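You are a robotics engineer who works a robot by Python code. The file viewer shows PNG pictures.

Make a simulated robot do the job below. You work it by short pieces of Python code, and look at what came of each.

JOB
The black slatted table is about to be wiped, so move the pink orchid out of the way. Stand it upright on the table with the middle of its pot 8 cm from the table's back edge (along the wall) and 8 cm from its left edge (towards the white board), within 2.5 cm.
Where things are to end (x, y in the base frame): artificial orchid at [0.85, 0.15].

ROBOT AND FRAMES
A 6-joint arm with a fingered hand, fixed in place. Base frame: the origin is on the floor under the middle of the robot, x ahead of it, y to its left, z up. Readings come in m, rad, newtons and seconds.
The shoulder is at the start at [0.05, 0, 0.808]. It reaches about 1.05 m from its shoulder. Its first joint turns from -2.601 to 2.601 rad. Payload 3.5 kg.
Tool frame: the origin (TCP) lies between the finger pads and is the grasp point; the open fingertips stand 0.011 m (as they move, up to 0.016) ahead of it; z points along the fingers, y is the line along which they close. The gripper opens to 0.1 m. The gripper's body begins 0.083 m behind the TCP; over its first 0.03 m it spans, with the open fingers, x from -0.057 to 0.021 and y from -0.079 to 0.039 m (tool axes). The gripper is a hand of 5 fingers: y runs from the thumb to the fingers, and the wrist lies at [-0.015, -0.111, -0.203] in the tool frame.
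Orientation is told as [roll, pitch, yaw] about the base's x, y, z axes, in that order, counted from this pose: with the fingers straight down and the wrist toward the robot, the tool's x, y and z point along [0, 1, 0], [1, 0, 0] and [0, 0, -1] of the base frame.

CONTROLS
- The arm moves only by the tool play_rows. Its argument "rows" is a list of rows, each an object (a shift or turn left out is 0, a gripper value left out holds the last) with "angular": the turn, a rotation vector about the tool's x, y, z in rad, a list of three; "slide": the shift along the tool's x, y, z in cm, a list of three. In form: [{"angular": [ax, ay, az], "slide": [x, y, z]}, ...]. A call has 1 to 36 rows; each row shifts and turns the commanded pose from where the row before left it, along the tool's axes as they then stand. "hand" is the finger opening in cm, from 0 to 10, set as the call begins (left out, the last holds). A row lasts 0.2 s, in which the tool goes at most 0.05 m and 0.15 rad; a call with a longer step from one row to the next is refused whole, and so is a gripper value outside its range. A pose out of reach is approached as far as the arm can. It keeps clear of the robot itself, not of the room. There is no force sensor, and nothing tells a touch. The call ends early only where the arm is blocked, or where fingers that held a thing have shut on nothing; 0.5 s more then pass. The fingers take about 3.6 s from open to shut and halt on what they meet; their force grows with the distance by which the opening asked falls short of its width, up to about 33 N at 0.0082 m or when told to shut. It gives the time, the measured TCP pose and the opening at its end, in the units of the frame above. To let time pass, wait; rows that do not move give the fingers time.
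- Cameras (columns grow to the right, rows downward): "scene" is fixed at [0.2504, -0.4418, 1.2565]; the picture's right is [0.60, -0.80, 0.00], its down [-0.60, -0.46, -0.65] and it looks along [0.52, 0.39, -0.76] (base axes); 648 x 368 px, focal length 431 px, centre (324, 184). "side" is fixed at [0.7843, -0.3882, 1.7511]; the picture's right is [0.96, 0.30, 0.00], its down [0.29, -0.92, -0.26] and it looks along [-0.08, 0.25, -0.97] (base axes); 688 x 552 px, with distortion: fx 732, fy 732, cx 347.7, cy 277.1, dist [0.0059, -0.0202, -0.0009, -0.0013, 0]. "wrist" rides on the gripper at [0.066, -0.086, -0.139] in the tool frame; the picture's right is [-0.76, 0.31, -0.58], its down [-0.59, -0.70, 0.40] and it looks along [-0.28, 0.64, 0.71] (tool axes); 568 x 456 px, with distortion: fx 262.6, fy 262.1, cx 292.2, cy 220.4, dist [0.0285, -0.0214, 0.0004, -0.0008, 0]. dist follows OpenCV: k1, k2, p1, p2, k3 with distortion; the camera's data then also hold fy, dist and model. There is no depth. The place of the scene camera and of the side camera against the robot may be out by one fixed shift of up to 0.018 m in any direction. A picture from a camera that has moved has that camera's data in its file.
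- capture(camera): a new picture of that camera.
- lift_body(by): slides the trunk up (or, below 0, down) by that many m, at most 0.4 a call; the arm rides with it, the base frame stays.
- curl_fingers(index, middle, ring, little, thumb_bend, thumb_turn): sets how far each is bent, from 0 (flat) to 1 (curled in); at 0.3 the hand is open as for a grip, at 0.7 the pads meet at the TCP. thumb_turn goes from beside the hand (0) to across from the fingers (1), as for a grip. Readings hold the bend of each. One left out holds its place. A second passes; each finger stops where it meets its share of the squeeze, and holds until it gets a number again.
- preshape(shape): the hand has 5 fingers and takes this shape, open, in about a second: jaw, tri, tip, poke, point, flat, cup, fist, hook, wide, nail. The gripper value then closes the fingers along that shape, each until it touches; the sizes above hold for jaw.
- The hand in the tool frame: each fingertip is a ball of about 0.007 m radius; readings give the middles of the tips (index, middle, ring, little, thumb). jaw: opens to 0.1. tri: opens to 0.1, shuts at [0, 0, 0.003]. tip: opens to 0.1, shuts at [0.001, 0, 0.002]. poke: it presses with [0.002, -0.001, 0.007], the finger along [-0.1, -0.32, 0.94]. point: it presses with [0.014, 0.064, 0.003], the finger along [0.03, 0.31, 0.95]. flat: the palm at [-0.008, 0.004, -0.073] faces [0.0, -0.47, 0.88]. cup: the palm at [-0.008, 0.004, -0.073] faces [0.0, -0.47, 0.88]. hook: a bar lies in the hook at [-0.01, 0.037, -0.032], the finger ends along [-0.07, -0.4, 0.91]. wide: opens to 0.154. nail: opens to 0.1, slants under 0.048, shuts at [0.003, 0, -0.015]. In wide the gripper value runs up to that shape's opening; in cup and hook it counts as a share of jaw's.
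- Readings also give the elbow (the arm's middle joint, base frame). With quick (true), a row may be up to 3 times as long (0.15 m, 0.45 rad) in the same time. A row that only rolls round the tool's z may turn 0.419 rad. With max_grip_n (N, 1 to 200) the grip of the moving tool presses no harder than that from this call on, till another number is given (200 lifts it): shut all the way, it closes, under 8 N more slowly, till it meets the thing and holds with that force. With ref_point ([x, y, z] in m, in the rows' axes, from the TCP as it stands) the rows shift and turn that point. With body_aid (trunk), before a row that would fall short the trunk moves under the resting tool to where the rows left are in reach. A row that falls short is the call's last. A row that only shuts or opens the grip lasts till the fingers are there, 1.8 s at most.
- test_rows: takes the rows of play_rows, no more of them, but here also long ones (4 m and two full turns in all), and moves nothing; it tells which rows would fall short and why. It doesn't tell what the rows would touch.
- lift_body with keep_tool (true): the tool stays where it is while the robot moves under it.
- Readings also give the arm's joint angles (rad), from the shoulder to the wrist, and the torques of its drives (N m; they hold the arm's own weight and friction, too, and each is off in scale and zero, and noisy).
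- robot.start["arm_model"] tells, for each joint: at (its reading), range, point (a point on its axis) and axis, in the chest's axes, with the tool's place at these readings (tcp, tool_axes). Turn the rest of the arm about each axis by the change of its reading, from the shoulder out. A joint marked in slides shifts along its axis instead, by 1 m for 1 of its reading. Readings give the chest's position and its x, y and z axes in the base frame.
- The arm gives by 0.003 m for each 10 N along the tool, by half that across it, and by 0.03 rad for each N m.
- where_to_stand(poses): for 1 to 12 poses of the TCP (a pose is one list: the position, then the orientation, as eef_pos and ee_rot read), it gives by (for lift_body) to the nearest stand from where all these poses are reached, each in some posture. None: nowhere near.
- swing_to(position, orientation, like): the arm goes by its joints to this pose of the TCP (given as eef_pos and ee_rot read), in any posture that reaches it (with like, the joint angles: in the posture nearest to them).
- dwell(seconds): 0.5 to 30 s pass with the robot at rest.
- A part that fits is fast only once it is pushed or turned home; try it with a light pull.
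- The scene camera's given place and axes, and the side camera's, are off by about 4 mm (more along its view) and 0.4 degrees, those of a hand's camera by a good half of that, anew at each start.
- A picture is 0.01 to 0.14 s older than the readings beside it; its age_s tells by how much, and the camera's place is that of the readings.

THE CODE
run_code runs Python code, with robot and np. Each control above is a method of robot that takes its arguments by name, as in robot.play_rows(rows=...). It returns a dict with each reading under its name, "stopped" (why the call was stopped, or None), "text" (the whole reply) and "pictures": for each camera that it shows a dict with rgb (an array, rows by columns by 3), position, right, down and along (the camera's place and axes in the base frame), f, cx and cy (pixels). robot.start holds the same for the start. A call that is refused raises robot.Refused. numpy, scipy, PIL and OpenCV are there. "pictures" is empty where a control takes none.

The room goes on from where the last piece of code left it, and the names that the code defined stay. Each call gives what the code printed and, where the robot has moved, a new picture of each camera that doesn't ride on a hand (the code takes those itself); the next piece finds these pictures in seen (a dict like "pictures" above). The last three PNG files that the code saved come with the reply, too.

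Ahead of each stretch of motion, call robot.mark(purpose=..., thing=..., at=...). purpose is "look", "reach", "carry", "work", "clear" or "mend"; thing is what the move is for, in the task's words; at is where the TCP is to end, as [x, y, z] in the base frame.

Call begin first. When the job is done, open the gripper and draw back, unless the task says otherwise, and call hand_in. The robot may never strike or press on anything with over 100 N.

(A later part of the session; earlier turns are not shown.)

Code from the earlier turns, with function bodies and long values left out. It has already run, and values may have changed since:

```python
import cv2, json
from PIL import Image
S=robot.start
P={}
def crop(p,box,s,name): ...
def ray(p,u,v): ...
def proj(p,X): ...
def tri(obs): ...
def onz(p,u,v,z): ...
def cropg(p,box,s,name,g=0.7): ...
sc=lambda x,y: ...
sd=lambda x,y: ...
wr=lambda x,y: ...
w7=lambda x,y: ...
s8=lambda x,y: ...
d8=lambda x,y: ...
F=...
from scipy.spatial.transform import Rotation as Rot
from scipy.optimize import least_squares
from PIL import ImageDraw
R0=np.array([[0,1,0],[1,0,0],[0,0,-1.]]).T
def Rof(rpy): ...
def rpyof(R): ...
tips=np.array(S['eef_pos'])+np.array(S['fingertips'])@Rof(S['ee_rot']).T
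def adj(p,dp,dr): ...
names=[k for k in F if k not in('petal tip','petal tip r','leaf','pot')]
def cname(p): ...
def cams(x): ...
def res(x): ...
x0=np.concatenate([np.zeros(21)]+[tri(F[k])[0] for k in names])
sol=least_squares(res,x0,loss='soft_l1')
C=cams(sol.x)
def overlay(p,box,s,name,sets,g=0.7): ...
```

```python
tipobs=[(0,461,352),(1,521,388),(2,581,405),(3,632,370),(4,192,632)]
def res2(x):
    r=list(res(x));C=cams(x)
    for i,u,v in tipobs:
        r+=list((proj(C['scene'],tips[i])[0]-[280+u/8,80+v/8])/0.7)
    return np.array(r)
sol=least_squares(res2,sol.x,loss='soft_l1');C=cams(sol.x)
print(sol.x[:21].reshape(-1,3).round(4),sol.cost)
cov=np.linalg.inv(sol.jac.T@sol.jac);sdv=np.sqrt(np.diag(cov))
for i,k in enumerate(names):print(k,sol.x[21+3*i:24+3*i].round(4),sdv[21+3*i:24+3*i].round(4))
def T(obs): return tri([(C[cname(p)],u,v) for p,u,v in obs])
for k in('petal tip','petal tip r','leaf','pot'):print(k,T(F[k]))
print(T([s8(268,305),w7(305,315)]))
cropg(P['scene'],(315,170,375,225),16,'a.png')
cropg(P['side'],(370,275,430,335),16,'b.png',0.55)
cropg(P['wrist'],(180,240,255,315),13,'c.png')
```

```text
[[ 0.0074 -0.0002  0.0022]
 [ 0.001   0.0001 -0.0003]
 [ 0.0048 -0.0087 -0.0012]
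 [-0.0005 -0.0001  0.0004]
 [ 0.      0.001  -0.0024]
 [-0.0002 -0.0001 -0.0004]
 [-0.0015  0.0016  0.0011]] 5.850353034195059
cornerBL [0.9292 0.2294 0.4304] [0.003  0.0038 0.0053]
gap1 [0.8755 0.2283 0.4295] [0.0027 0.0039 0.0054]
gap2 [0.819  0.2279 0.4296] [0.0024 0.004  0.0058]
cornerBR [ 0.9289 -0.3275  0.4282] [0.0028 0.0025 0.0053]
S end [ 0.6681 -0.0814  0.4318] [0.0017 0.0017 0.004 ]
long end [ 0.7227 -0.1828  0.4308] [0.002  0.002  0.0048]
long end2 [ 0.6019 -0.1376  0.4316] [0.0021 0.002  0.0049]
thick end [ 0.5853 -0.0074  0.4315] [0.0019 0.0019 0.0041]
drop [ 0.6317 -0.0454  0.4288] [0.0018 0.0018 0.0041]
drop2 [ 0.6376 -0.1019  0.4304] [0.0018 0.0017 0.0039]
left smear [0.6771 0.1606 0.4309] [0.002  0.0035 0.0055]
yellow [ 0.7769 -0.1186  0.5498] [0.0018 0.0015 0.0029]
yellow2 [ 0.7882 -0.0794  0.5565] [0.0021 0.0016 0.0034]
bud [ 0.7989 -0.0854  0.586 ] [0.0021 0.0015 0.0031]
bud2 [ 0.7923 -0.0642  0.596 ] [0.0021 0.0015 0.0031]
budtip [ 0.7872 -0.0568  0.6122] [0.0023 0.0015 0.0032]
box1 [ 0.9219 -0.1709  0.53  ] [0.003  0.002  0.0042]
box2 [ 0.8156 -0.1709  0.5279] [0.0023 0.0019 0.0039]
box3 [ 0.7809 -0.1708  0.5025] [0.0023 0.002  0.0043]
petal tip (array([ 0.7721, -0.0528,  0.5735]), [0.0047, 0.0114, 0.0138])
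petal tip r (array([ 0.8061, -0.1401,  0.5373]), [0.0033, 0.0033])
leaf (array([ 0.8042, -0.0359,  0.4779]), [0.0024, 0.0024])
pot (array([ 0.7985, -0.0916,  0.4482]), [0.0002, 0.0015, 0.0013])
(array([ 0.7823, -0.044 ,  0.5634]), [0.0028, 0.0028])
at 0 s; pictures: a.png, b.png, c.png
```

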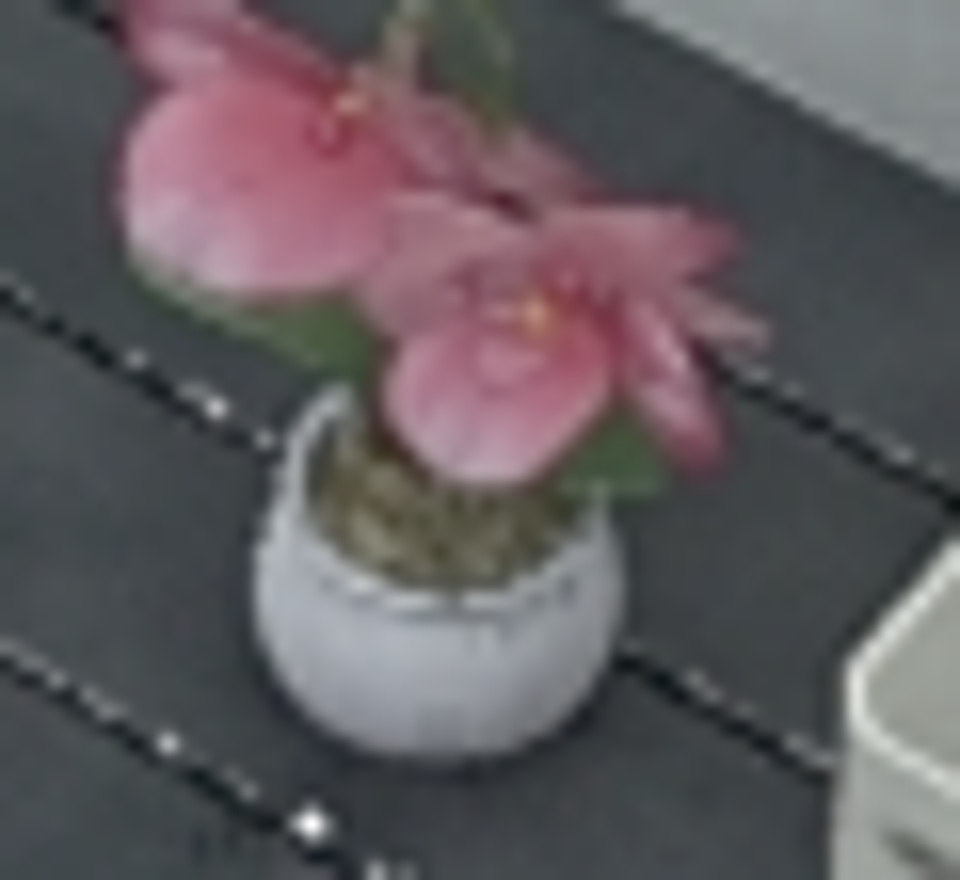

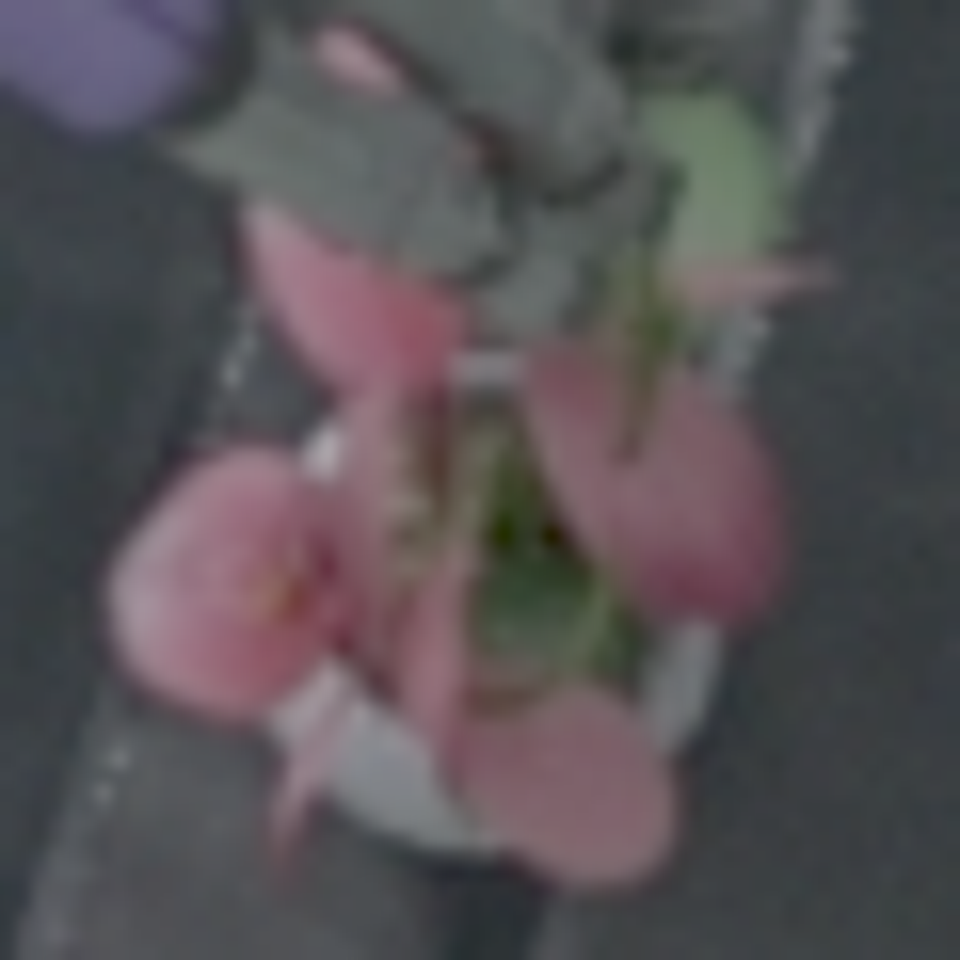

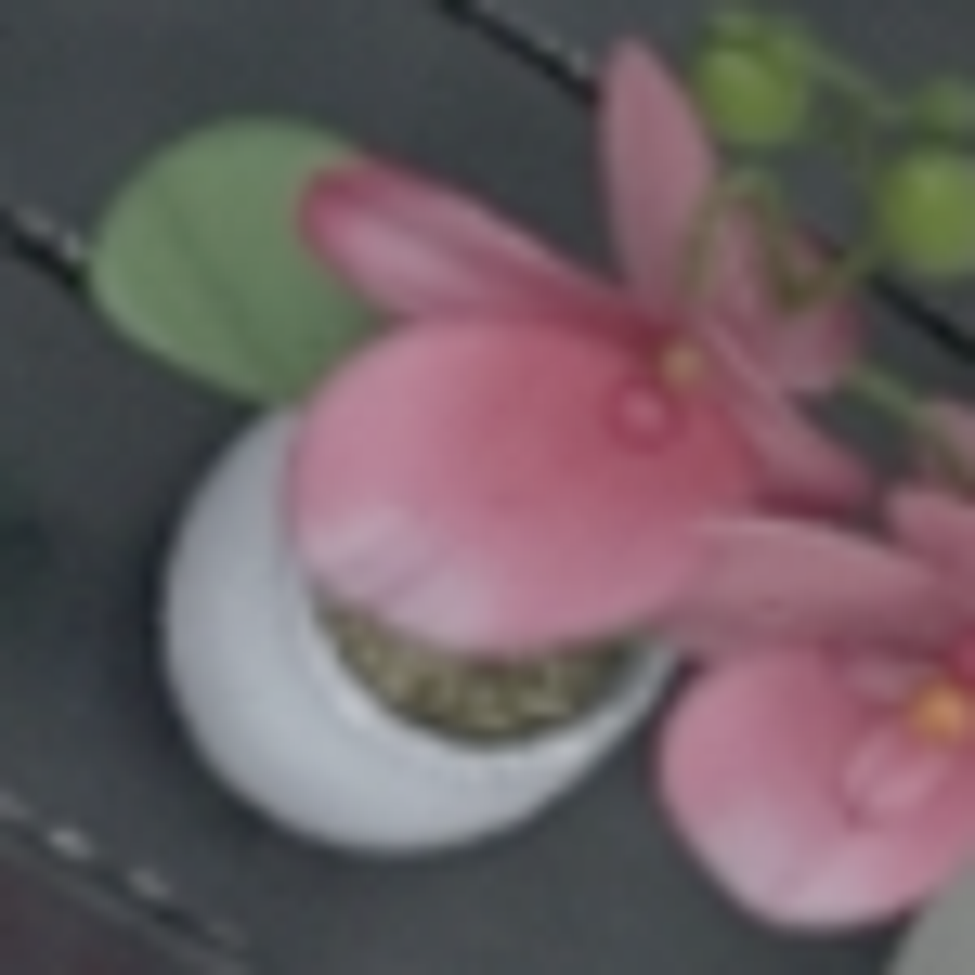

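```python
s16=lambda L:np.array([[315+x/16,170+y/16] for x,y in L])
d16=lambda L:np.array([[370+x/16,275+y/16] for x,y in L])
w13=lambda L:np.array([[180+x/13,240+y/13] for x,y in L])
SIL={'scene':s16([(254,590),(262,540),(270,660),(300,705),(350,742),(430,762),(500,752),(560,715),(605,660),(625,590),(615,530)]),
'wrist':w13([(280,410),(220,460),(178,540),(162,620),(175,700),(220,770),(300,830),(390,853),(470,840),(550,800),(620,740),(680,670)]),
'side':d16([(270,730),(330,800),(400,838),(480,852),(690,745),(722,660),(305,450)])}
RIM={'scene':s16([(300,470),(310,420),(340,392),(305,530),(350,578),(430,600),(510,590),(570,550),(600,505)]),
'wrist':w13([(305,620),(350,705),(420,752),(500,760),(580,735),(650,670)])}
ZT=0.429
th=np.linspace(0,2*np.pi,120,endpoint=False)
def ring(cx,cy,z,r):return np.c_[cx+r*np.cos(th),cy+r*np.sin(th),np.full_like(th,z)]
def prof(q,z,zt):
    cx,cy,zm,rm,z1,r1,r0=q
    return np.where(z>zm,rm-(rm-r1)*((z-zm)/(z1-zm))**2,rm-(rm-r0)*((zm-z)/(zm-zt))**2)
def potpts(q,zt=ZT):
    zs=np.linspace(zt,q[4],25)
    return np.vstack([ring(q[0],q[1],z,r) for z,r in zip(zs,prof(q,zs,zt))])
from scipy.spatial import ConvexHull
def hd(uv,pts):
    e=ConvexHull(uv).equations
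    return (pts@e[:,:2].T+e[:,2]).max(1)
def rp(q):
    X=potpts(q);r=[]
    for c in SIL:r+=list(hd(proj(C[c],X),SIL[c])/0.5)
    for c in RIM:r+=list(hd(proj(C[c],ring(q[0],q[1],q[4],q[5]-0.001)),RIM[c])/0.5)
    r+=[(q[6]-0.018)/0.004]
    return np.array(r)
sp=least_squares(rp,[0.798,-0.092,0.449,0.0275,0.474,0.023,0.018],x_scale=0.001,diff_step=1e-5)
Q=sp.x;print(Q.round(4),sp.cost)
print('board foot',onz(C['side'],272,70,0),onz(C['side'],498,132,0))
print('wall foot',onz(C['side'],240+715/4,120+1430/4,0),onz(C['side'],240+1075/4,120+110/4,0),onz(C['scene'],180+1010/4,100+820/4,0))
print('board right edge ray',[onz(C['side'],553,0,z) for z in(0.2,0.3,0.4,0.5)])
print('board left edge ray',[onz(C['side'],262,0,z) for z in(0.2,0.3,0.4,0.5)])
print('box foot',onz(C['wrist'],*w7(605,775)[1:],ZT),onz(C['wrist'],*w7(810,325)[1:],ZT),onz(C['scene'],*sc(750,530)[1:],ZT))
# visual hull of the plant from colour masks
def mask(p,kind):
    a=p['rgb'].astype(float);a=cv2.resize(a,None,fx=4,fy=4,interpolation=cv2.INTER_CUBIC)
    pink=(a[...,0]>a[...,1]*1.15+3);green=(a[...,1]>a[...,2]*1.15+2)&~pink
    return pink,green
g=np.stack(np.meshgrid(np.arange(0.74,0.85,0.002),np.arange(-0.16,-0.02,0.002),np.arange(0.465,0.62,0.002),indexing='ij'),-1).reshape(-1,3)
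M={}
for c in P:
    uv=(proj(C[c],g)*4).astype(int);pk,gr=mask(P[c],0)
    M[c]=(pk[uv[:,1],uv[:,0]],gr[uv[:,1],uv[:,0]],uv/4)
occ=(M['side'][2][:,1]<297)&(M['side'][2][:,0]<412)
ok=(M['scene'][0]|M['scene'][1])&(M['wrist'][0]|M['wrist'][1])&(M['side'][0]|M['side'][1]|occ)
V=g[ok];isg=(M['wrist'][1]|M['scene'][1])[ok]
im=Image.new('RGB',(1500,800),'white');d=ImageDraw.Draw(im)
def pl(X,col):
    for x,y,z in X:
        for u,v in(((x-0.73)*3500,(0.63-z)*3500),(500+(-0.02-y)*3500,(0.63-z)*3500),(1000+(x-0.73)*3500,(-0.01-y)*3500)):
            d.rectangle([u-2,v-2,u+2,v+2],fill=col)
pl(potpts(Q)[::3],'gray');pl(V[~isg],'pink');pl(V[isg],'green')
for z in np.arange(0.43,0.63,0.02):d.line([0,(0.63-z)*3500,1000,(0.63-z)*3500],fill='black');d.text((0,(0.63-z)*3500),'%.2f'%z,fill='black')
for x in np.arange(0.74,0.86,0.02):d.text(((x-0.73)*3500,720),'|%.2f'%x,fill='black');d.text((1000+(x-0.73)*3500,560),'|%.2f'%x,fill='black')
for y in np.arange(-0.16,-0.01,0.02):d.text((500+(-0.02-y)*3500,720),'|%.2f'%y,fill='black');d.text((1450,(-0.01-y)*3500),'%.2f'%y,fill='black')
im.save('a.png')
```

```text
[ 0.7985 -0.0915  0.4485  0.0274  0.4734  0.0235  0.0176] 5.4704428442747615
board foot [0.2893 0.5513 0.    ] [0.9129 0.5525 0.    ]
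wall foot [ 0.9494 -0.3494  0.    ] [0.9504 0.5179 0.    ] [ 0.9481 -0.3485  0.    ]
board right edge ray [array([0.9425, 0.8272, 0.2   ]), array([0.9328, 0.749 , 0.3   ]), array([0.923 , 0.6707, 0.4   ]), array([0.9133, 0.5925, 0.5   ])]
board left edge ray [array([0.2624, 0.6185, 0.2   ]), array([0.2965, 0.5537, 0.3   ]), array([0.3305, 0.4889, 0.4   ]), array([0.3645, 0.424 , 0.5   ])]
box foot [ 0.7874 -0.1721  0.429 ] [ 0.9187 -0.1737  0.429 ] [ 0.7841 -0.1742  0.429 ]
at 0 s; pictures: a.png
```

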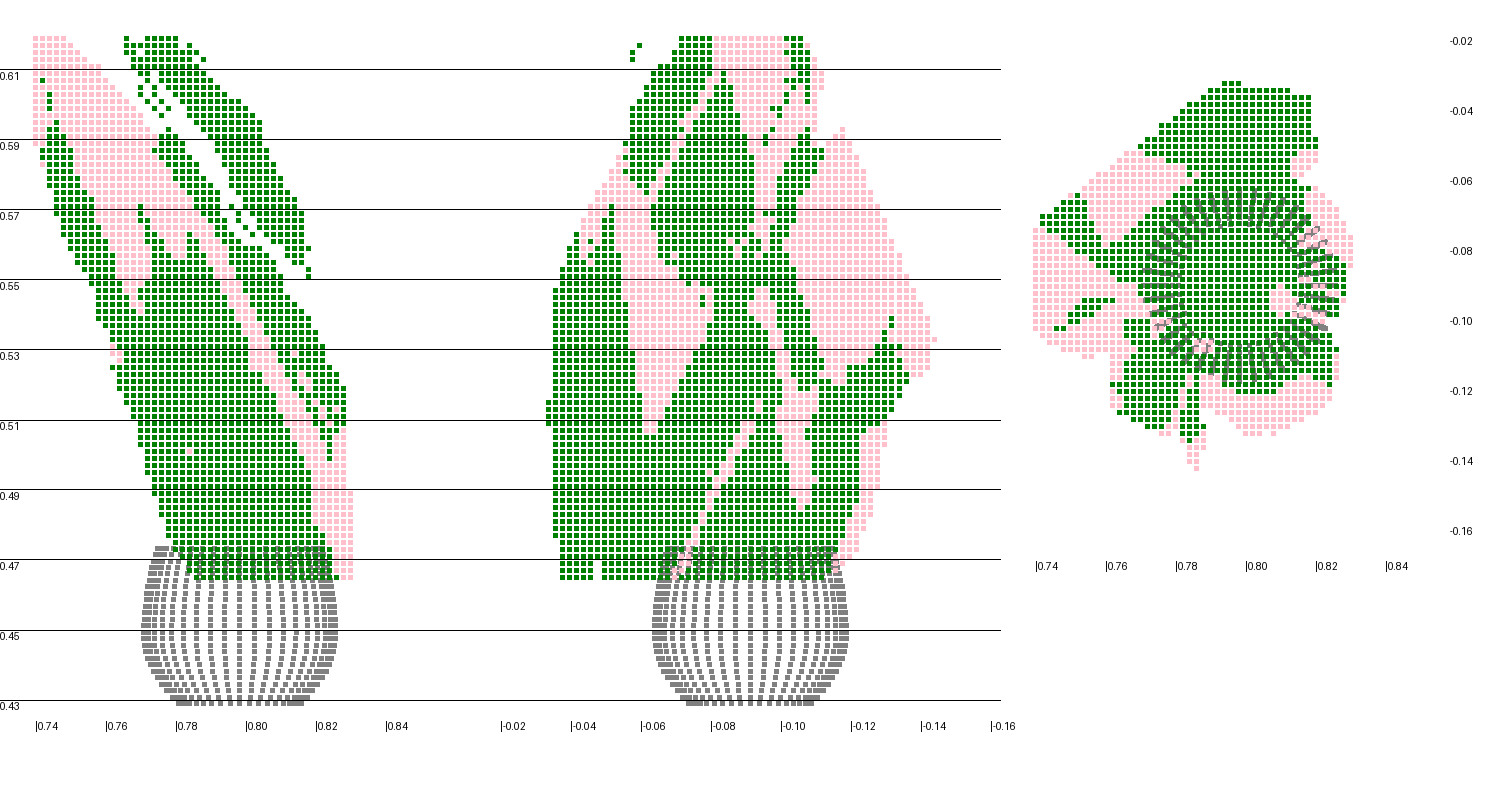

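```python
from scipy.spatial.transform import Slerp
def Rgrip(tilt,roll,yaw):
    t=np.radians(tilt)
    z=np.array([np.cos(t),0,-np.sin(t)]);x=np.array([np.sin(t),0,np.cos(t)]);y=np.cross(z,x)
    return Rot.from_euler('z',yaw,degrees=True).as_matrix()@np.c_[x,y,z]@Rot.from_euler('z',-roll,degrees=True).as_matrix()
def rows_of(p,R,poses):
    rows=[]
    for p2,R2 in poses:
        rows.append({'angular':[float(a) for a in Rot.from_matrix(R.T@R2).as_rotvec()],'slide':[float(a) for a in 100*R.T@(p2-p)]});p,R=p2,R2
    return rows
def bez(ps,s):
    ps=[np.array(p,float) for p in ps]
    while len(ps)>1:ps=[a+(b-a)*s for a,b in zip(ps,ps[1:])]
    return ps[0]
def ease(n,a=0.25):
    t=(np.arange(n)+0.5)/n;v=np.minimum(1,np.minimum(t,1-t)/a);return np.cumsum(v)/v.sum()
def path(ps,Ra,Rb,n,a=0.25):
    sl=Slerp([0,1],Rot.from_matrix([Ra,Rb]))
    return [(bez(ps,s),sl(min(1,s)).as_matrix()) for s in ease(n,a)]
def mx(rows):return max(np.linalg.norm(r['slide']) for r in rows),max(np.linalg.norm(r['angular']) for r in rows)
RG=Rgrip(35,8,0);print(RG.round(3),rpyof(RG))
pG=np.array([0.797,-0.0915,0.465]);pPre=pG+[-0.075,0,0.028]
pc=np.array(S['eef_pos']);Rc=Rof(S['ee_rot'])
way=path([pc,[0.70,-0.08,0.64],[0.675,-0.0915,0.52],pPre],Rc,RG,17)
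rows=rows_of(pc,Rc,way);print(mx(rows))
H=np.vstack([S['fingertips'],[[0.018,0.04,-0.06],[-0.05,0.04,-0.07],[0.015,0.055,-0.03],[0.015,-0.05,-0.04],[-0.008,0.004,-0.073]]])
plant=np.vstack([V[V[:,0]>0.756],potpts(Q)])
from scipy.spatial import cKDTree
kt=cKDTree(plant)
for p,R in way:print(p.round(3),round(kt.query(p+H@R.T)[0].min()-0.008,3),round((p+H@R.T)[:,2].min()-0.008-ZT,3))
RP=Rgrip(35,8,15)
more=[(pG,RG),(pG+[0,0,0.04],RG),(np.array([0.85,0.15,0.505]),RP),(np.array([0.85,0.15,0.465]),RP)]
print(robot.test_rows(rows=rows_of(pc,Rc,way+more))['text'])
```

```text
[[ 0.568  0.08   0.819]
 [ 0.139 -0.99   0.   ]
 [ 0.811  0.114 -0.574]] [ 0.95532855 -0.11425234 -1.49035934]
(np.float64(2.028204898995321), np.float64(0.13119731844502155))
[ 0.738 -0.078  0.698] 0.07 0.258
[ 0.735 -0.079  0.693] 0.066 0.252
[ 0.73  -0.079  0.684] 0.058 0.241
[ 0.723 -0.08   0.67 ] 0.045 0.224
[ 0.715 -0.081  0.652] 0.028 0.203
[ 0.709 -0.082  0.633] 0.014 0.182
[ 0.704 -0.083  0.613] 0.008 0.161
[ 0.7   -0.085  0.594] 0.006 0.14
[ 0.697 -0.086  0.575] 0.016 0.121
[ 0.696 -0.088  0.556] 0.023 0.102
[ 0.697 -0.089  0.539] 0.027 0.086
[ 0.701 -0.09   0.524] 0.03 0.072
[ 0.706 -0.091  0.511] 0.033 0.06
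[ 0.712 -0.091  0.502] 0.036 0.052
[ 0.717 -0.091  0.496] 0.036 0.044
[ 0.721 -0.091  0.494] 0.036 0.04
[ 0.722 -0.092  0.493] 0.036 0.039
would fall short: row 9, 10, 11 (row 9: joint 3 at its end (1 is at the shoulder); short by 0.02 m and 0.14 rad; another posture of the arm reaches the last pose; with body_aid the robot looks for a place from which the rows are in reach)
fingertips at the last pose, as now bent (base frame): [[0.871, 0.1, 0.477], [0.866, 0.094, 0.461], [0.854, 0.089, 0.45], [0.829, 0.084, 0.449], [0.833, 0.205, 0.458]]
at 0 s; pictures: scene, side
```

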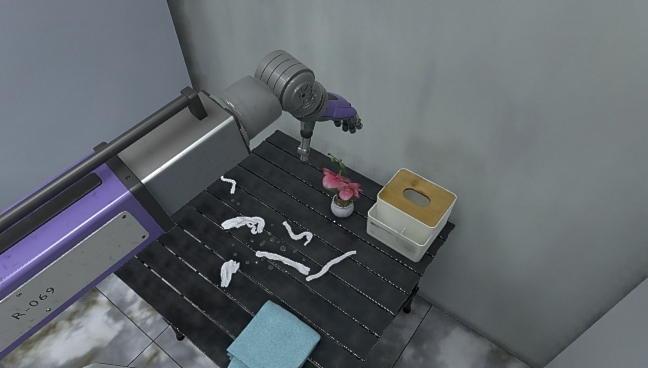

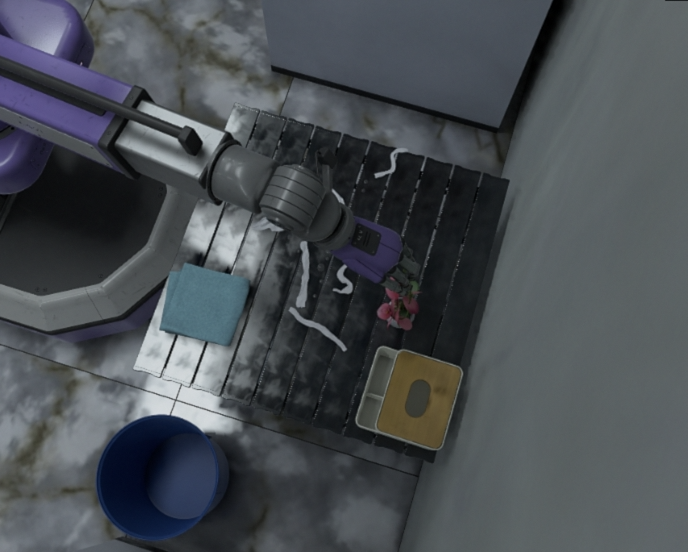

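```python
AM=S['arm_model'];q0=np.array(AM['at']);CH=np.array(S['chest position']);CA=np.array(S['chest axes']).T
def fk(q):
    p=np.array(AM['tcp']);R=np.array(AM['tool_axes']).T
    for i in range(6,-1,-1):
        a=np.array(AM['axis'][i]);d=q[i]-q0[i]
        if not a.any():continue
        if AM['slides'][i]:p=p+a*d
        else:
            M=Rot.from_rotvec(a*d).as_matrix();o=np.array(AM['point'][i]);p=o+M@(p-o);R=M@R
    return CH+CA@p,CA@R
def ik(p,R,qi):
    def f(q):
        a,B=fk(q);return np.r_[a-p,0.3*Rot.from_matrix(B@R.T).as_rotvec(),q[2]]
    return least_squares(f,qi).x
def path2(ps,Ra,Rb,n,lead,a=0.25):
    sl=Slerp([0,1],Rot.from_matrix([Ra,Rb]))
    sr=np.r_[ease(n-lead,a),np.ones(lead)]
    return [(bez(ps,s),sl(min(1,t)).as_matrix()) for s,t in zip(ease(n,a),sr)]
def report(way,q):
    for p,R in way:
        q=ik(p,R,q)
        print(p.round(3),'plant',round(kt.query(p+H@R.T)[0].min()-0.008,3),'table',round((p+H@R.T)[:,2].min()-0.008-ZT,3),q.round(2))
    return q
pPre=pG+[-0.068,0,0.03]
# yaw leads, tilt follows
n=18
sy=np.r_[ease(13),np.ones(5)];st=ease(n);sp_=ease(n,0.35)
eG=rpyof(RG)
way=[(bez([pc,[0.725,-0.08,0.64],[0.69,-0.0915,0.525],pPre],c),Rof([eG[0]*b,eG[1]*b,eG[2]*a])) for a,b,c in zip(np.r_[ease(16,0.2),np.ones(2)],ease(n,0.35),sp_)]
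rows=rows_of(pc,Rc,way);print(mx(rows))
report(way+more,q0)
print(robot.test_rows(rows=rows_of(pc,Rc,way+more))['text'])
```

```text
(np.float64(2.133956153668571), np.float64(0.14017016946247962))
[ 0.739 -0.078  0.699] plant 0.07 table 0.258 [ 0.16  1.73  0.    0.11  0.1  -1.09 -0.16]
[ 0.738 -0.078  0.695] plant 0.067 table 0.254 [ 0.16  1.72  0.    0.11  0.08 -1.08 -0.09]
[ 0.736 -0.079  0.688] plant 0.061 table 0.247 [ 0.15  1.71  0.    0.1   0.04 -1.06  0.02]
[ 0.734 -0.079  0.679] plant 0.051 table 0.237 [ 0.14  1.69 -0.    0.1  -0.   -1.03  0.17]
[ 0.731 -0.08   0.665] plant 0.036 table 0.224 [ 0.14  1.66 -0.    0.08 -0.04 -0.98  0.32]
[ 0.726 -0.081  0.648] plant 0.02 table 0.206 [ 0.14  1.63  0.    0.07 -0.07 -0.92  0.47]
[ 0.722 -0.082  0.628] plant 0.006 table 0.184 [ 0.14  1.58  0.    0.06 -0.1  -0.84  0.63]
[ 0.718 -0.084  0.607] plant 0.001 table 0.161 [ 0.13  1.52 -0.    0.04 -0.17 -0.75  0.81]
[ 0.714 -0.086  0.586] plant 0.003 table 0.139 [ 0.12  1.46  0.    0.03 -0.26 -0.66  1.03]
[ 0.712 -0.087  0.566] plant 0.011 table 0.118 [ 0.11  1.4  -0.    0.02 -0.42 -0.58  1.3 ]
[ 0.711 -0.089  0.547] plant 0.016 table 0.097 [ 0.08  1.34  0.    0.02 -0.63 -0.52  1.63]
[ 0.712 -0.09   0.53 ] plant 0.022 table 0.079 [ 0.05  1.28  0.    0.03 -0.9  -0.51  2.01]
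[ 0.715 -0.091  0.517] plant 0.027 table 0.065 [ 0.02  1.23 -0.    0.03 -1.12 -0.57  2.34]
[ 0.719 -0.091  0.508] plant 0.031 table 0.055 [-0.01  1.2  -0.    0.05 -1.26 -0.63  2.55]
[ 0.723 -0.091  0.501] plant 0.032 table 0.048 [-0.03  1.18  0.    0.05 -1.34 -0.67  2.69]
[ 0.726 -0.091  0.498] plant 0.031 table 0.044 [-0.04  1.16  0.    0.06 -1.4  -0.68  2.77]
[ 0.728 -0.091  0.496] plant 0.03 table 0.042 [-0.03  1.15 -0.    0.06 -1.43 -0.68  2.82]
[ 0.729 -0.092  0.495] plant 0.029 table 0.041 [-0.03  1.15 -0.    0.06 -1.45 -0.67  2.83]
[ 0.797 -0.092  0.465] plant -0.001 table 0.011 [-0.03  1.15  0.    0.14 -1.45 -0.67  2.83]
[ 0.797 -0.092  0.505] plant -0.006 table 0.051 [-0.03  1.21 -0.    0.12 -1.37 -0.68  2.73]
[0.85  0.15  0.505] plant 0.11 table 0.051 [-0.34  1.25 -0.    0.18 -1.33 -0.73  2.69]
[0.85  0.15  0.465] plant 0.114 table 0.011 [-0.34  1.19  0.    0.2  -1.39 -0.72  2.78]
every row is in reach
fingertips at the last pose, as now bent (base frame): [[0.871, 0.1, 0.477], [0.866, 0.094, 0.461], [0.854, 0.088, 0.45], [0.829, 0.084, 0.449], [0.833, 0.205, 0.457]]
at 0 s; pictures: scene, side
```

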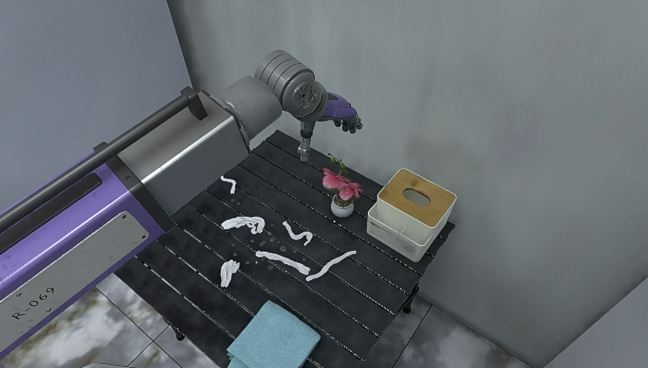

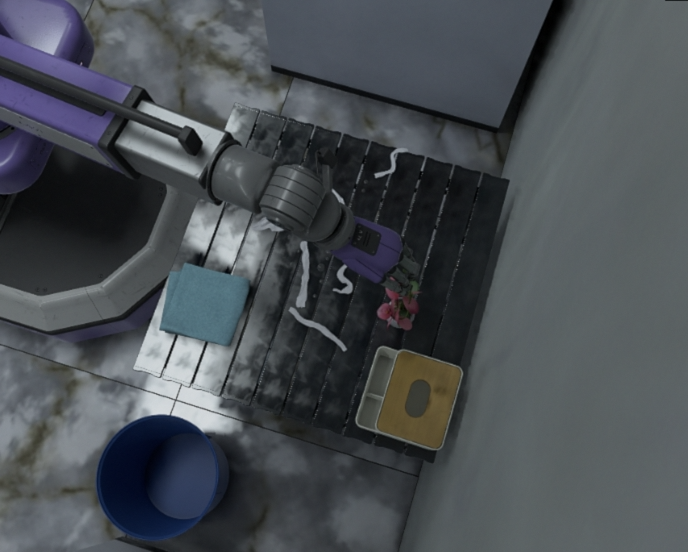

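```python
import itertools
pl2=plant[~((plant[:,2]>0.585)&(plant[:,0]<0.778))];kt=cKDTree(pl2)
W=np.array([-0.015,-0.111,-0.203]);SH=np.array([0.05,0,0.808])
pPre=pG+[-0.07,0,0.028]
best=[]
n=19
for lead,x1,z1,x2,z2,a in itertools.product([2,3,4],[0.715,0.725,0.735],[0.64,0.66,0.68],[0.68,0.69,0.70],[0.52,0.54],[0.35,0.5]):
    w=path2([pc,[x1,-0.082,z1],[x2,-0.0915,z2],pPre],Rc,RG,n,lead,0.2)
    w=[(bez([pc,[x1,-0.082,z1],[x2,-0.0915,z2],pPre],s),R) for s,(p,R) in zip(ease(n,a),w)]
    cl=min(kt.query(p+H@R.T)[0].min()-0.008 for p,R in w)
    ex=min(np.linalg.norm(p+R@W-SH)-0.480 for p,R in w)
    best.append((round(min(cl,ex+0.012),4),round(cl,4),round(ex,4),lead,x1,z1,x2,z2,a,w))
best.sort(key=lambda b:-b[0])
for b in best[:6]:print(b[:-1])
way=best[0][-1];rows=rows_of(pc,Rc,way);print(mx(rows))
report(way,q0)
print(robot.test_rows(rows=rows_of(pc,Rc,way+more))['text'])
```

```text
(np.float64(0.0193), np.float64(0.02), np.float64(0.0073), 4, 0.725, 0.66, 0.7, 0.54, 0.5)
(np.float64(0.0192), np.float64(0.0204), np.float64(0.0072), 4, 0.725, 0.68, 0.7, 0.52, 0.35)
(np.float64(0.0191), np.float64(0.0191), np.float64(0.0089), 4, 0.735, 0.68, 0.7, 0.54, 0.35)
(np.float64(0.0189), np.float64(0.0204), np.float64(0.0069), 4, 0.725, 0.66, 0.7, 0.54, 0.35)
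(np.float64(0.0189), np.float64(0.0189), np.float64(0.0073), 4, 0.725, 0.68, 0.7, 0.52, 0.5)
(np.float64(0.0189), np.float64(0.0194), np.float64(0.0069), 4, 0.735, 0.68, 0.69, 0.52, 0.5)
(np.float64(2.592499706257813), np.float64(0.13955793187534132))
[ 0.739 -0.078  0.699] plant 0.071 table 0.259 [ 0.16  1.73 -0.    0.11  0.11 -1.08 -0.16]
[ 0.738 -0.079  0.697] plant 0.071 table 0.255 [ 0.16  1.72 -0.    0.1   0.1  -1.04 -0.1 ]
[ 0.737 -0.079  0.693] plant 0.07 table 0.248 [ 0.16  1.7  -0.    0.09  0.08 -0.97  0.01]
[ 0.735 -0.079  0.688] plant 0.068 table 0.24 [ 0.16  1.68  0.    0.07  0.05 -0.88  0.16]
[ 0.733 -0.08   0.679] plant 0.064 table 0.229 [ 0.15  1.65  0.    0.05 -0.   -0.79  0.32]
[ 0.73  -0.081  0.668] plant 0.058 table 0.216 [ 0.14  1.61 -0.    0.04 -0.08 -0.7   0.51]
[ 0.727 -0.082  0.653] plant 0.05 table 0.2 [ 0.13  1.56 -0.    0.02 -0.2  -0.61  0.73]
[ 0.723 -0.084  0.634] plant 0.043 table 0.18 [ 0.11  1.5  -0.    0.01 -0.37 -0.53  1.02]
[ 0.719 -0.085  0.612] plant 0.032 table 0.158 [ 0.09  1.43  0.    0.01 -0.6  -0.47  1.37]
[ 0.716 -0.087  0.586] plant 0.02 table 0.133 [ 0.06  1.36  0.    0.01 -0.88 -0.45  1.77]
[ 0.715 -0.089  0.563] plant 0.021 table 0.112 [ 0.04  1.29  0.    0.01 -1.12 -0.49  2.15]
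[ 0.715 -0.09   0.544] plant 0.026 table 0.095 [ 0.01  1.24  0.    0.02 -1.29 -0.55  2.45]
[ 0.717 -0.09   0.529] plant 0.029 table 0.077 [-0.02  1.2   0.    0.03 -1.37 -0.62  2.65]
[ 0.719 -0.091  0.516] plant 0.032 table 0.063 [-0.03  1.18 -0.    0.04 -1.41 -0.66  2.76]
[ 0.721 -0.091  0.507] plant 0.033 table 0.053 [-0.04  1.16  0.    0.05 -1.43 -0.68  2.81]
[ 0.723 -0.091  0.501] plant 0.033 table 0.047 [-0.03  1.16  0.    0.06 -1.44 -0.68  2.82]
[ 0.725 -0.091  0.496] plant 0.032 table 0.042 [-0.03  1.15  0.    0.06 -1.45 -0.67  2.83]
[ 0.727 -0.091  0.494] plant 0.032 table 0.04 [-0.03  1.15 -0.    0.06 -1.45 -0.67  2.84]
[ 0.727 -0.092  0.493] plant 0.031 table 0.039 [-0.03  1.15  0.    0.06 -1.45 -0.67  2.84]
every row is in reach
fingertips at the last pose, as now bent (base frame): [[0.871, 0.1, 0.477], [0.866, 0.094, 0.461], [0.854, 0.088, 0.449], [0.829, 0.083, 0.449], [0.833, 0.205, 0.457]]
at 0 s; pictures: scene, side
```

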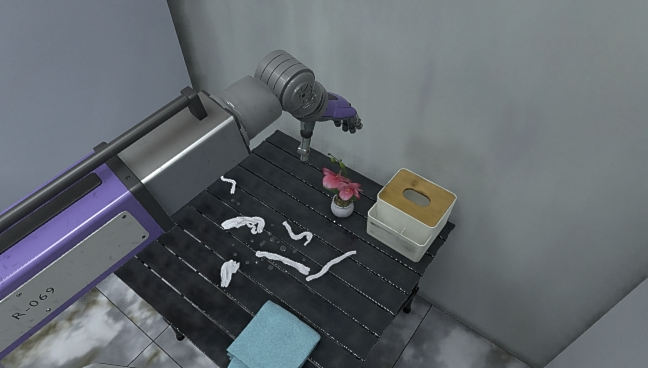

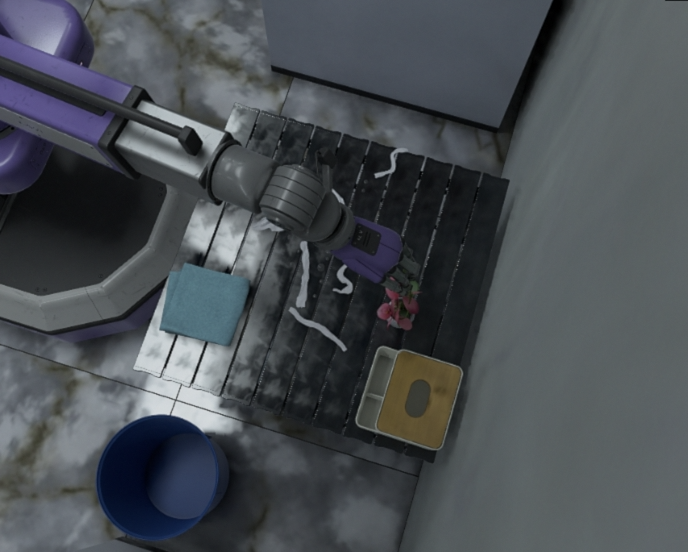

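```python
n=22;cp=[pc,[0.725,-0.082,0.66],[0.70,-0.0915,0.54],pPre]
w=path2(cp,Rc,RG,n,5,0.2)
way=[(bez(cp,s),R) for s,(p,R) in zip(ease(n,0.5),w)]
print(min(kt.query(p+H@R.T)[0].min()-0.008 for p,R in way),min(np.linalg.norm(p+R@W-SH)-0.480 for p,R in way))
def go(way,**kw):
    global pc,Rc
    r=robot.play_rows(rows=rows_of(pc,Rc,way),**kw);pc,Rc=way[-1]
    print(r['text']);print('stopped',r['stopped'],'err',(np.array(r['eef_pos'])-pc).round(4),Rot.from_matrix(Rof(r['ee_rot'])@Rc.T).as_rotvec().round(3))
    return r
t=robot.test_rows(rows=rows_of(pc,Rc,way))['text'];print(t)
if t.startswith('every row'):
    robot.mark(purpose='reach',thing='pink orchid',at=[float(a) for a in pG])
    r=go(way,hand=8.6)
    W1=robot.capture(camera='wrist')['pictures']['wrist'];r1=r
    overlay(W1,(0,0,568,456),2,'a.png',[(W1,ring(Q[0],Q[1],Q[4],Q[5])[::5],'red'),(W1,ring(Q[0],Q[1],Q[2],Q[3])[::5],'lime'),(W1,ring(Q[0],Q[1],ZT,Q[6])[::5],'cyan')])
```

```text
0.019035094898818567 0.006300852851776728
every row is in reach
fingertips at the last pose, as now bent (base frame): [[0.734, -0.145, 0.505], [0.728, -0.15, 0.489], [0.715, -0.152, 0.478], [0.689, -0.15, 0.477], [0.724, -0.034, 0.486]]
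time: 5.0
eef_pos: [0.7265, -0.0918, 0.493]
ee_rot: [0.957, -0.118, -1.488]
finger_gap: 0.0863
shape: jaw
bend: [0.35, 0.35, 0.36, 0.36, 0.36, 0.98]
fingertips: [[0.0062, 0.0497, 0.0013], [-0.0102, 0.0503, 0.0041], [-0.0272, 0.05, 0.0007], [-0.0432, 0.0496, -0.0179], [-0.0006, -0.0509, 0.0031]]
joint angles: [-0.033, 1.145, 0.0, 0.059, -1.461, -0.67, 2.845]
joint torques: [0.92, 17.92, 1.31, -11.86, -0.68, -0.11, 0.16]
elbow: [0.4505, 0.0145, 0.6277]
joints allow a turn about the tool's z of: [1.745, -0.524]
trunk travel left (down, up): [-0.303, 0.407]
chest position: [0.0003, 0.0001, 0.8079]
chest axes: [[1.0, 0.0, -0.0006], [0.0, 1.0, -0.0006], [0.0006, 0.0006, 1.0]]
stopped None err [-0.0005 -0.0003 -0.    ] [-0.004 -0.002  0.003]
at 5 s; pictures: scene, side, a.png
```

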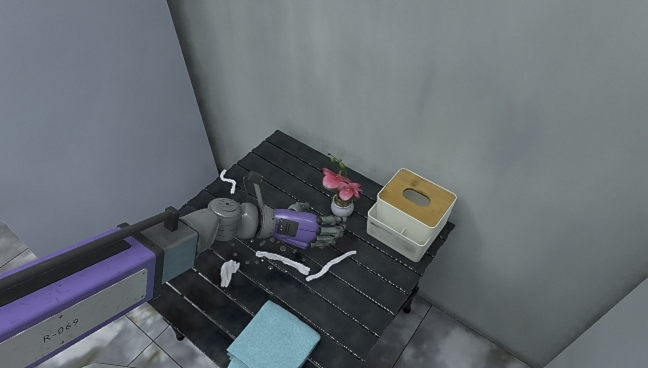

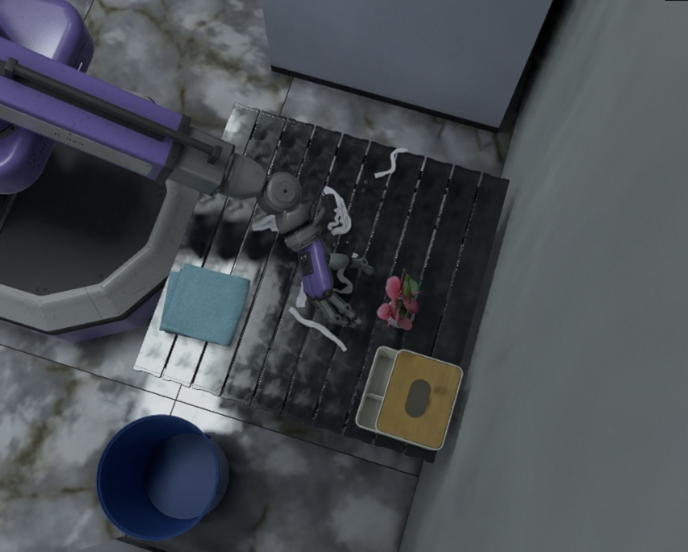

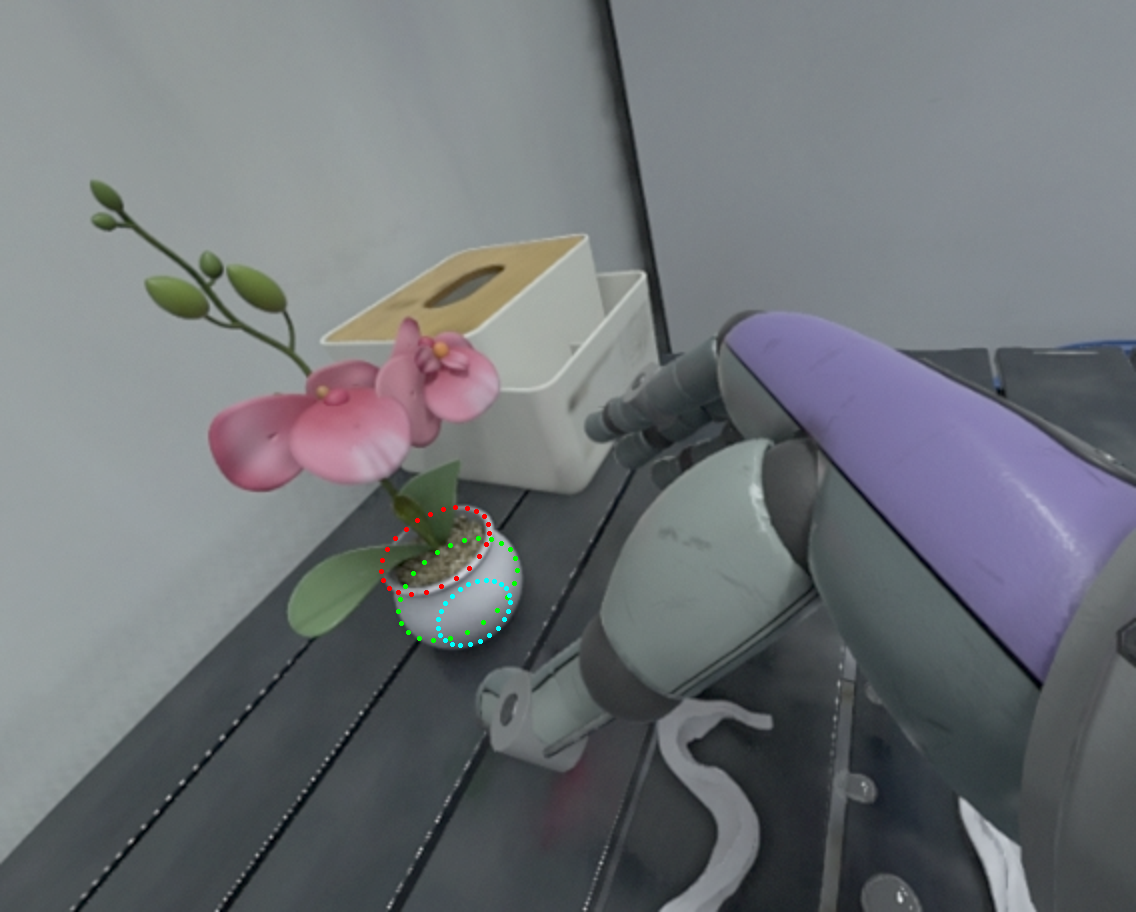

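```python
SE1=dict(seen)
def camfix(p,c):
    q=dict(C[c]);q['rgb']=p['rgb'];return q
w1=lambda x,y:(W1,x/2,y/2)
def T2(obs,extra):return tri([(C[cname(p)],u,v) for p,u,v in obs]+extra)
for k,e in{'drop':w1(891,897),'drop2':w1(858,788),'S end':w1(772,722),'yellow':w1(440,349),'yellow2':w1(322,392),'bud':w1(256,288),'bud2':w1(177,297)}.items():print(k,T2(F[k],[e]))
print('box foot',T2([w7(605,775)],[w1(572,492)]))
views={'scene':camfix(SE1['scene'],'scene'),'side':camfix(SE1['side'],'side'),'w0':C['wrist'],'w1':W1}
ok=np.ones(len(g),bool)
for c,p in views.items():
    uv=(proj(p,g)*4).astype(int);pk,gr=mask(p,0)
    m=cv2.dilate((pk|gr).astype(np.uint8),np.ones((9,9),np.uint8))>0
    uv[:,0]=uv[:,0].clip(0,m.shape[1]-1);uv[:,1]=uv[:,1].clip(0,m.shape[0]-1)
    ok&=m[uv[:,1],uv[:,0]]
    if c=='w1':isg=gr[uv[:,1],uv[:,0]]
V=g[ok];isg=isg[ok]
im=Image.new('RGB',(1500,800),'white');d=ImageDraw.Draw(im)
pl(potpts(Q)[::3],'gray');pl(V[~isg],'pink');pl(V[isg],'green')
def seg(a,b,n=10):return np.linspace(a,b,n)
ft=np.array(r1['fingertips'])
HH=np.vstack([ft,seg(ft[0],[0.012,0.05,-0.03]),seg([0.012,0.05,-0.03],[0.012,0.025,-0.065]),seg([0.012,0.025,-0.065],[0.012,-0.03,-0.09]),seg(ft[4],[0.0,-0.058,-0.025]),seg([0.0,-0.058,-0.025],[0.005,-0.04,-0.085])])
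pl(pG+HH@RG.T,'blue')
for z in np.arange(0.43,0.63,0.02):d.line([0,(0.63-z)*3500,1000,(0.63-z)*3500],fill='black');d.text((0,(0.63-z)*3500),'%.2f'%z,fill='black')
for x in np.arange(0.74,0.86,0.02):d.text(((x-0.73)*3500,720),'|%.2f'%x,fill='black');d.text((1000+(x-0.73)*3500,560),'|%.2f'%x,fill='black')
for y in np.arange(-0.16,-0.01,0.02):d.text((500+(-0.02-y)*3500,720),'|%.2f'%y,fill='black');d.text((1450,(-0.01-y)*3500),'%.2f'%y,fill='black')
im.save('a.png')
cropg(W1,(170,230,280,340),9,'b.png')
cropg(SE1['side'],(280,220,440,360),7,'c.png',0.55)
```

```text
drop (array([ 0.6309, -0.0461,  0.4309]), [0.0003, 0.0006, 0.0014, 0.0018])
drop2 (array([ 0.6389, -0.0948,  0.4099]), [0.0075, 0.0047, 0.0115, 0.0148])
S end (array([ 0.6669, -0.0814,  0.4318]), [0.001, 0.0008, 0.0013, 0.0029])
yellow (array([ 0.7764, -0.1189,  0.551 ]), [0.0004, 0.0005, 0.0007, 0.0007])
yellow2 (array([ 0.7872, -0.0795,  0.5585]), [0.0011, 0.0006, 0.0008])
bud (array([ 0.7974, -0.0856,  0.5892]), [0.0015, 0.0011, 0.0012])
bud2 (array([ 0.7921, -0.064 ,  0.5967]), [0.0007, 0.0002, 0.0008])
box foot (array([ 0.7853, -0.1714,  0.4326]), [0.0011, 0.0011])
at 5 s; pictures: a.png, b.png, c.png
```

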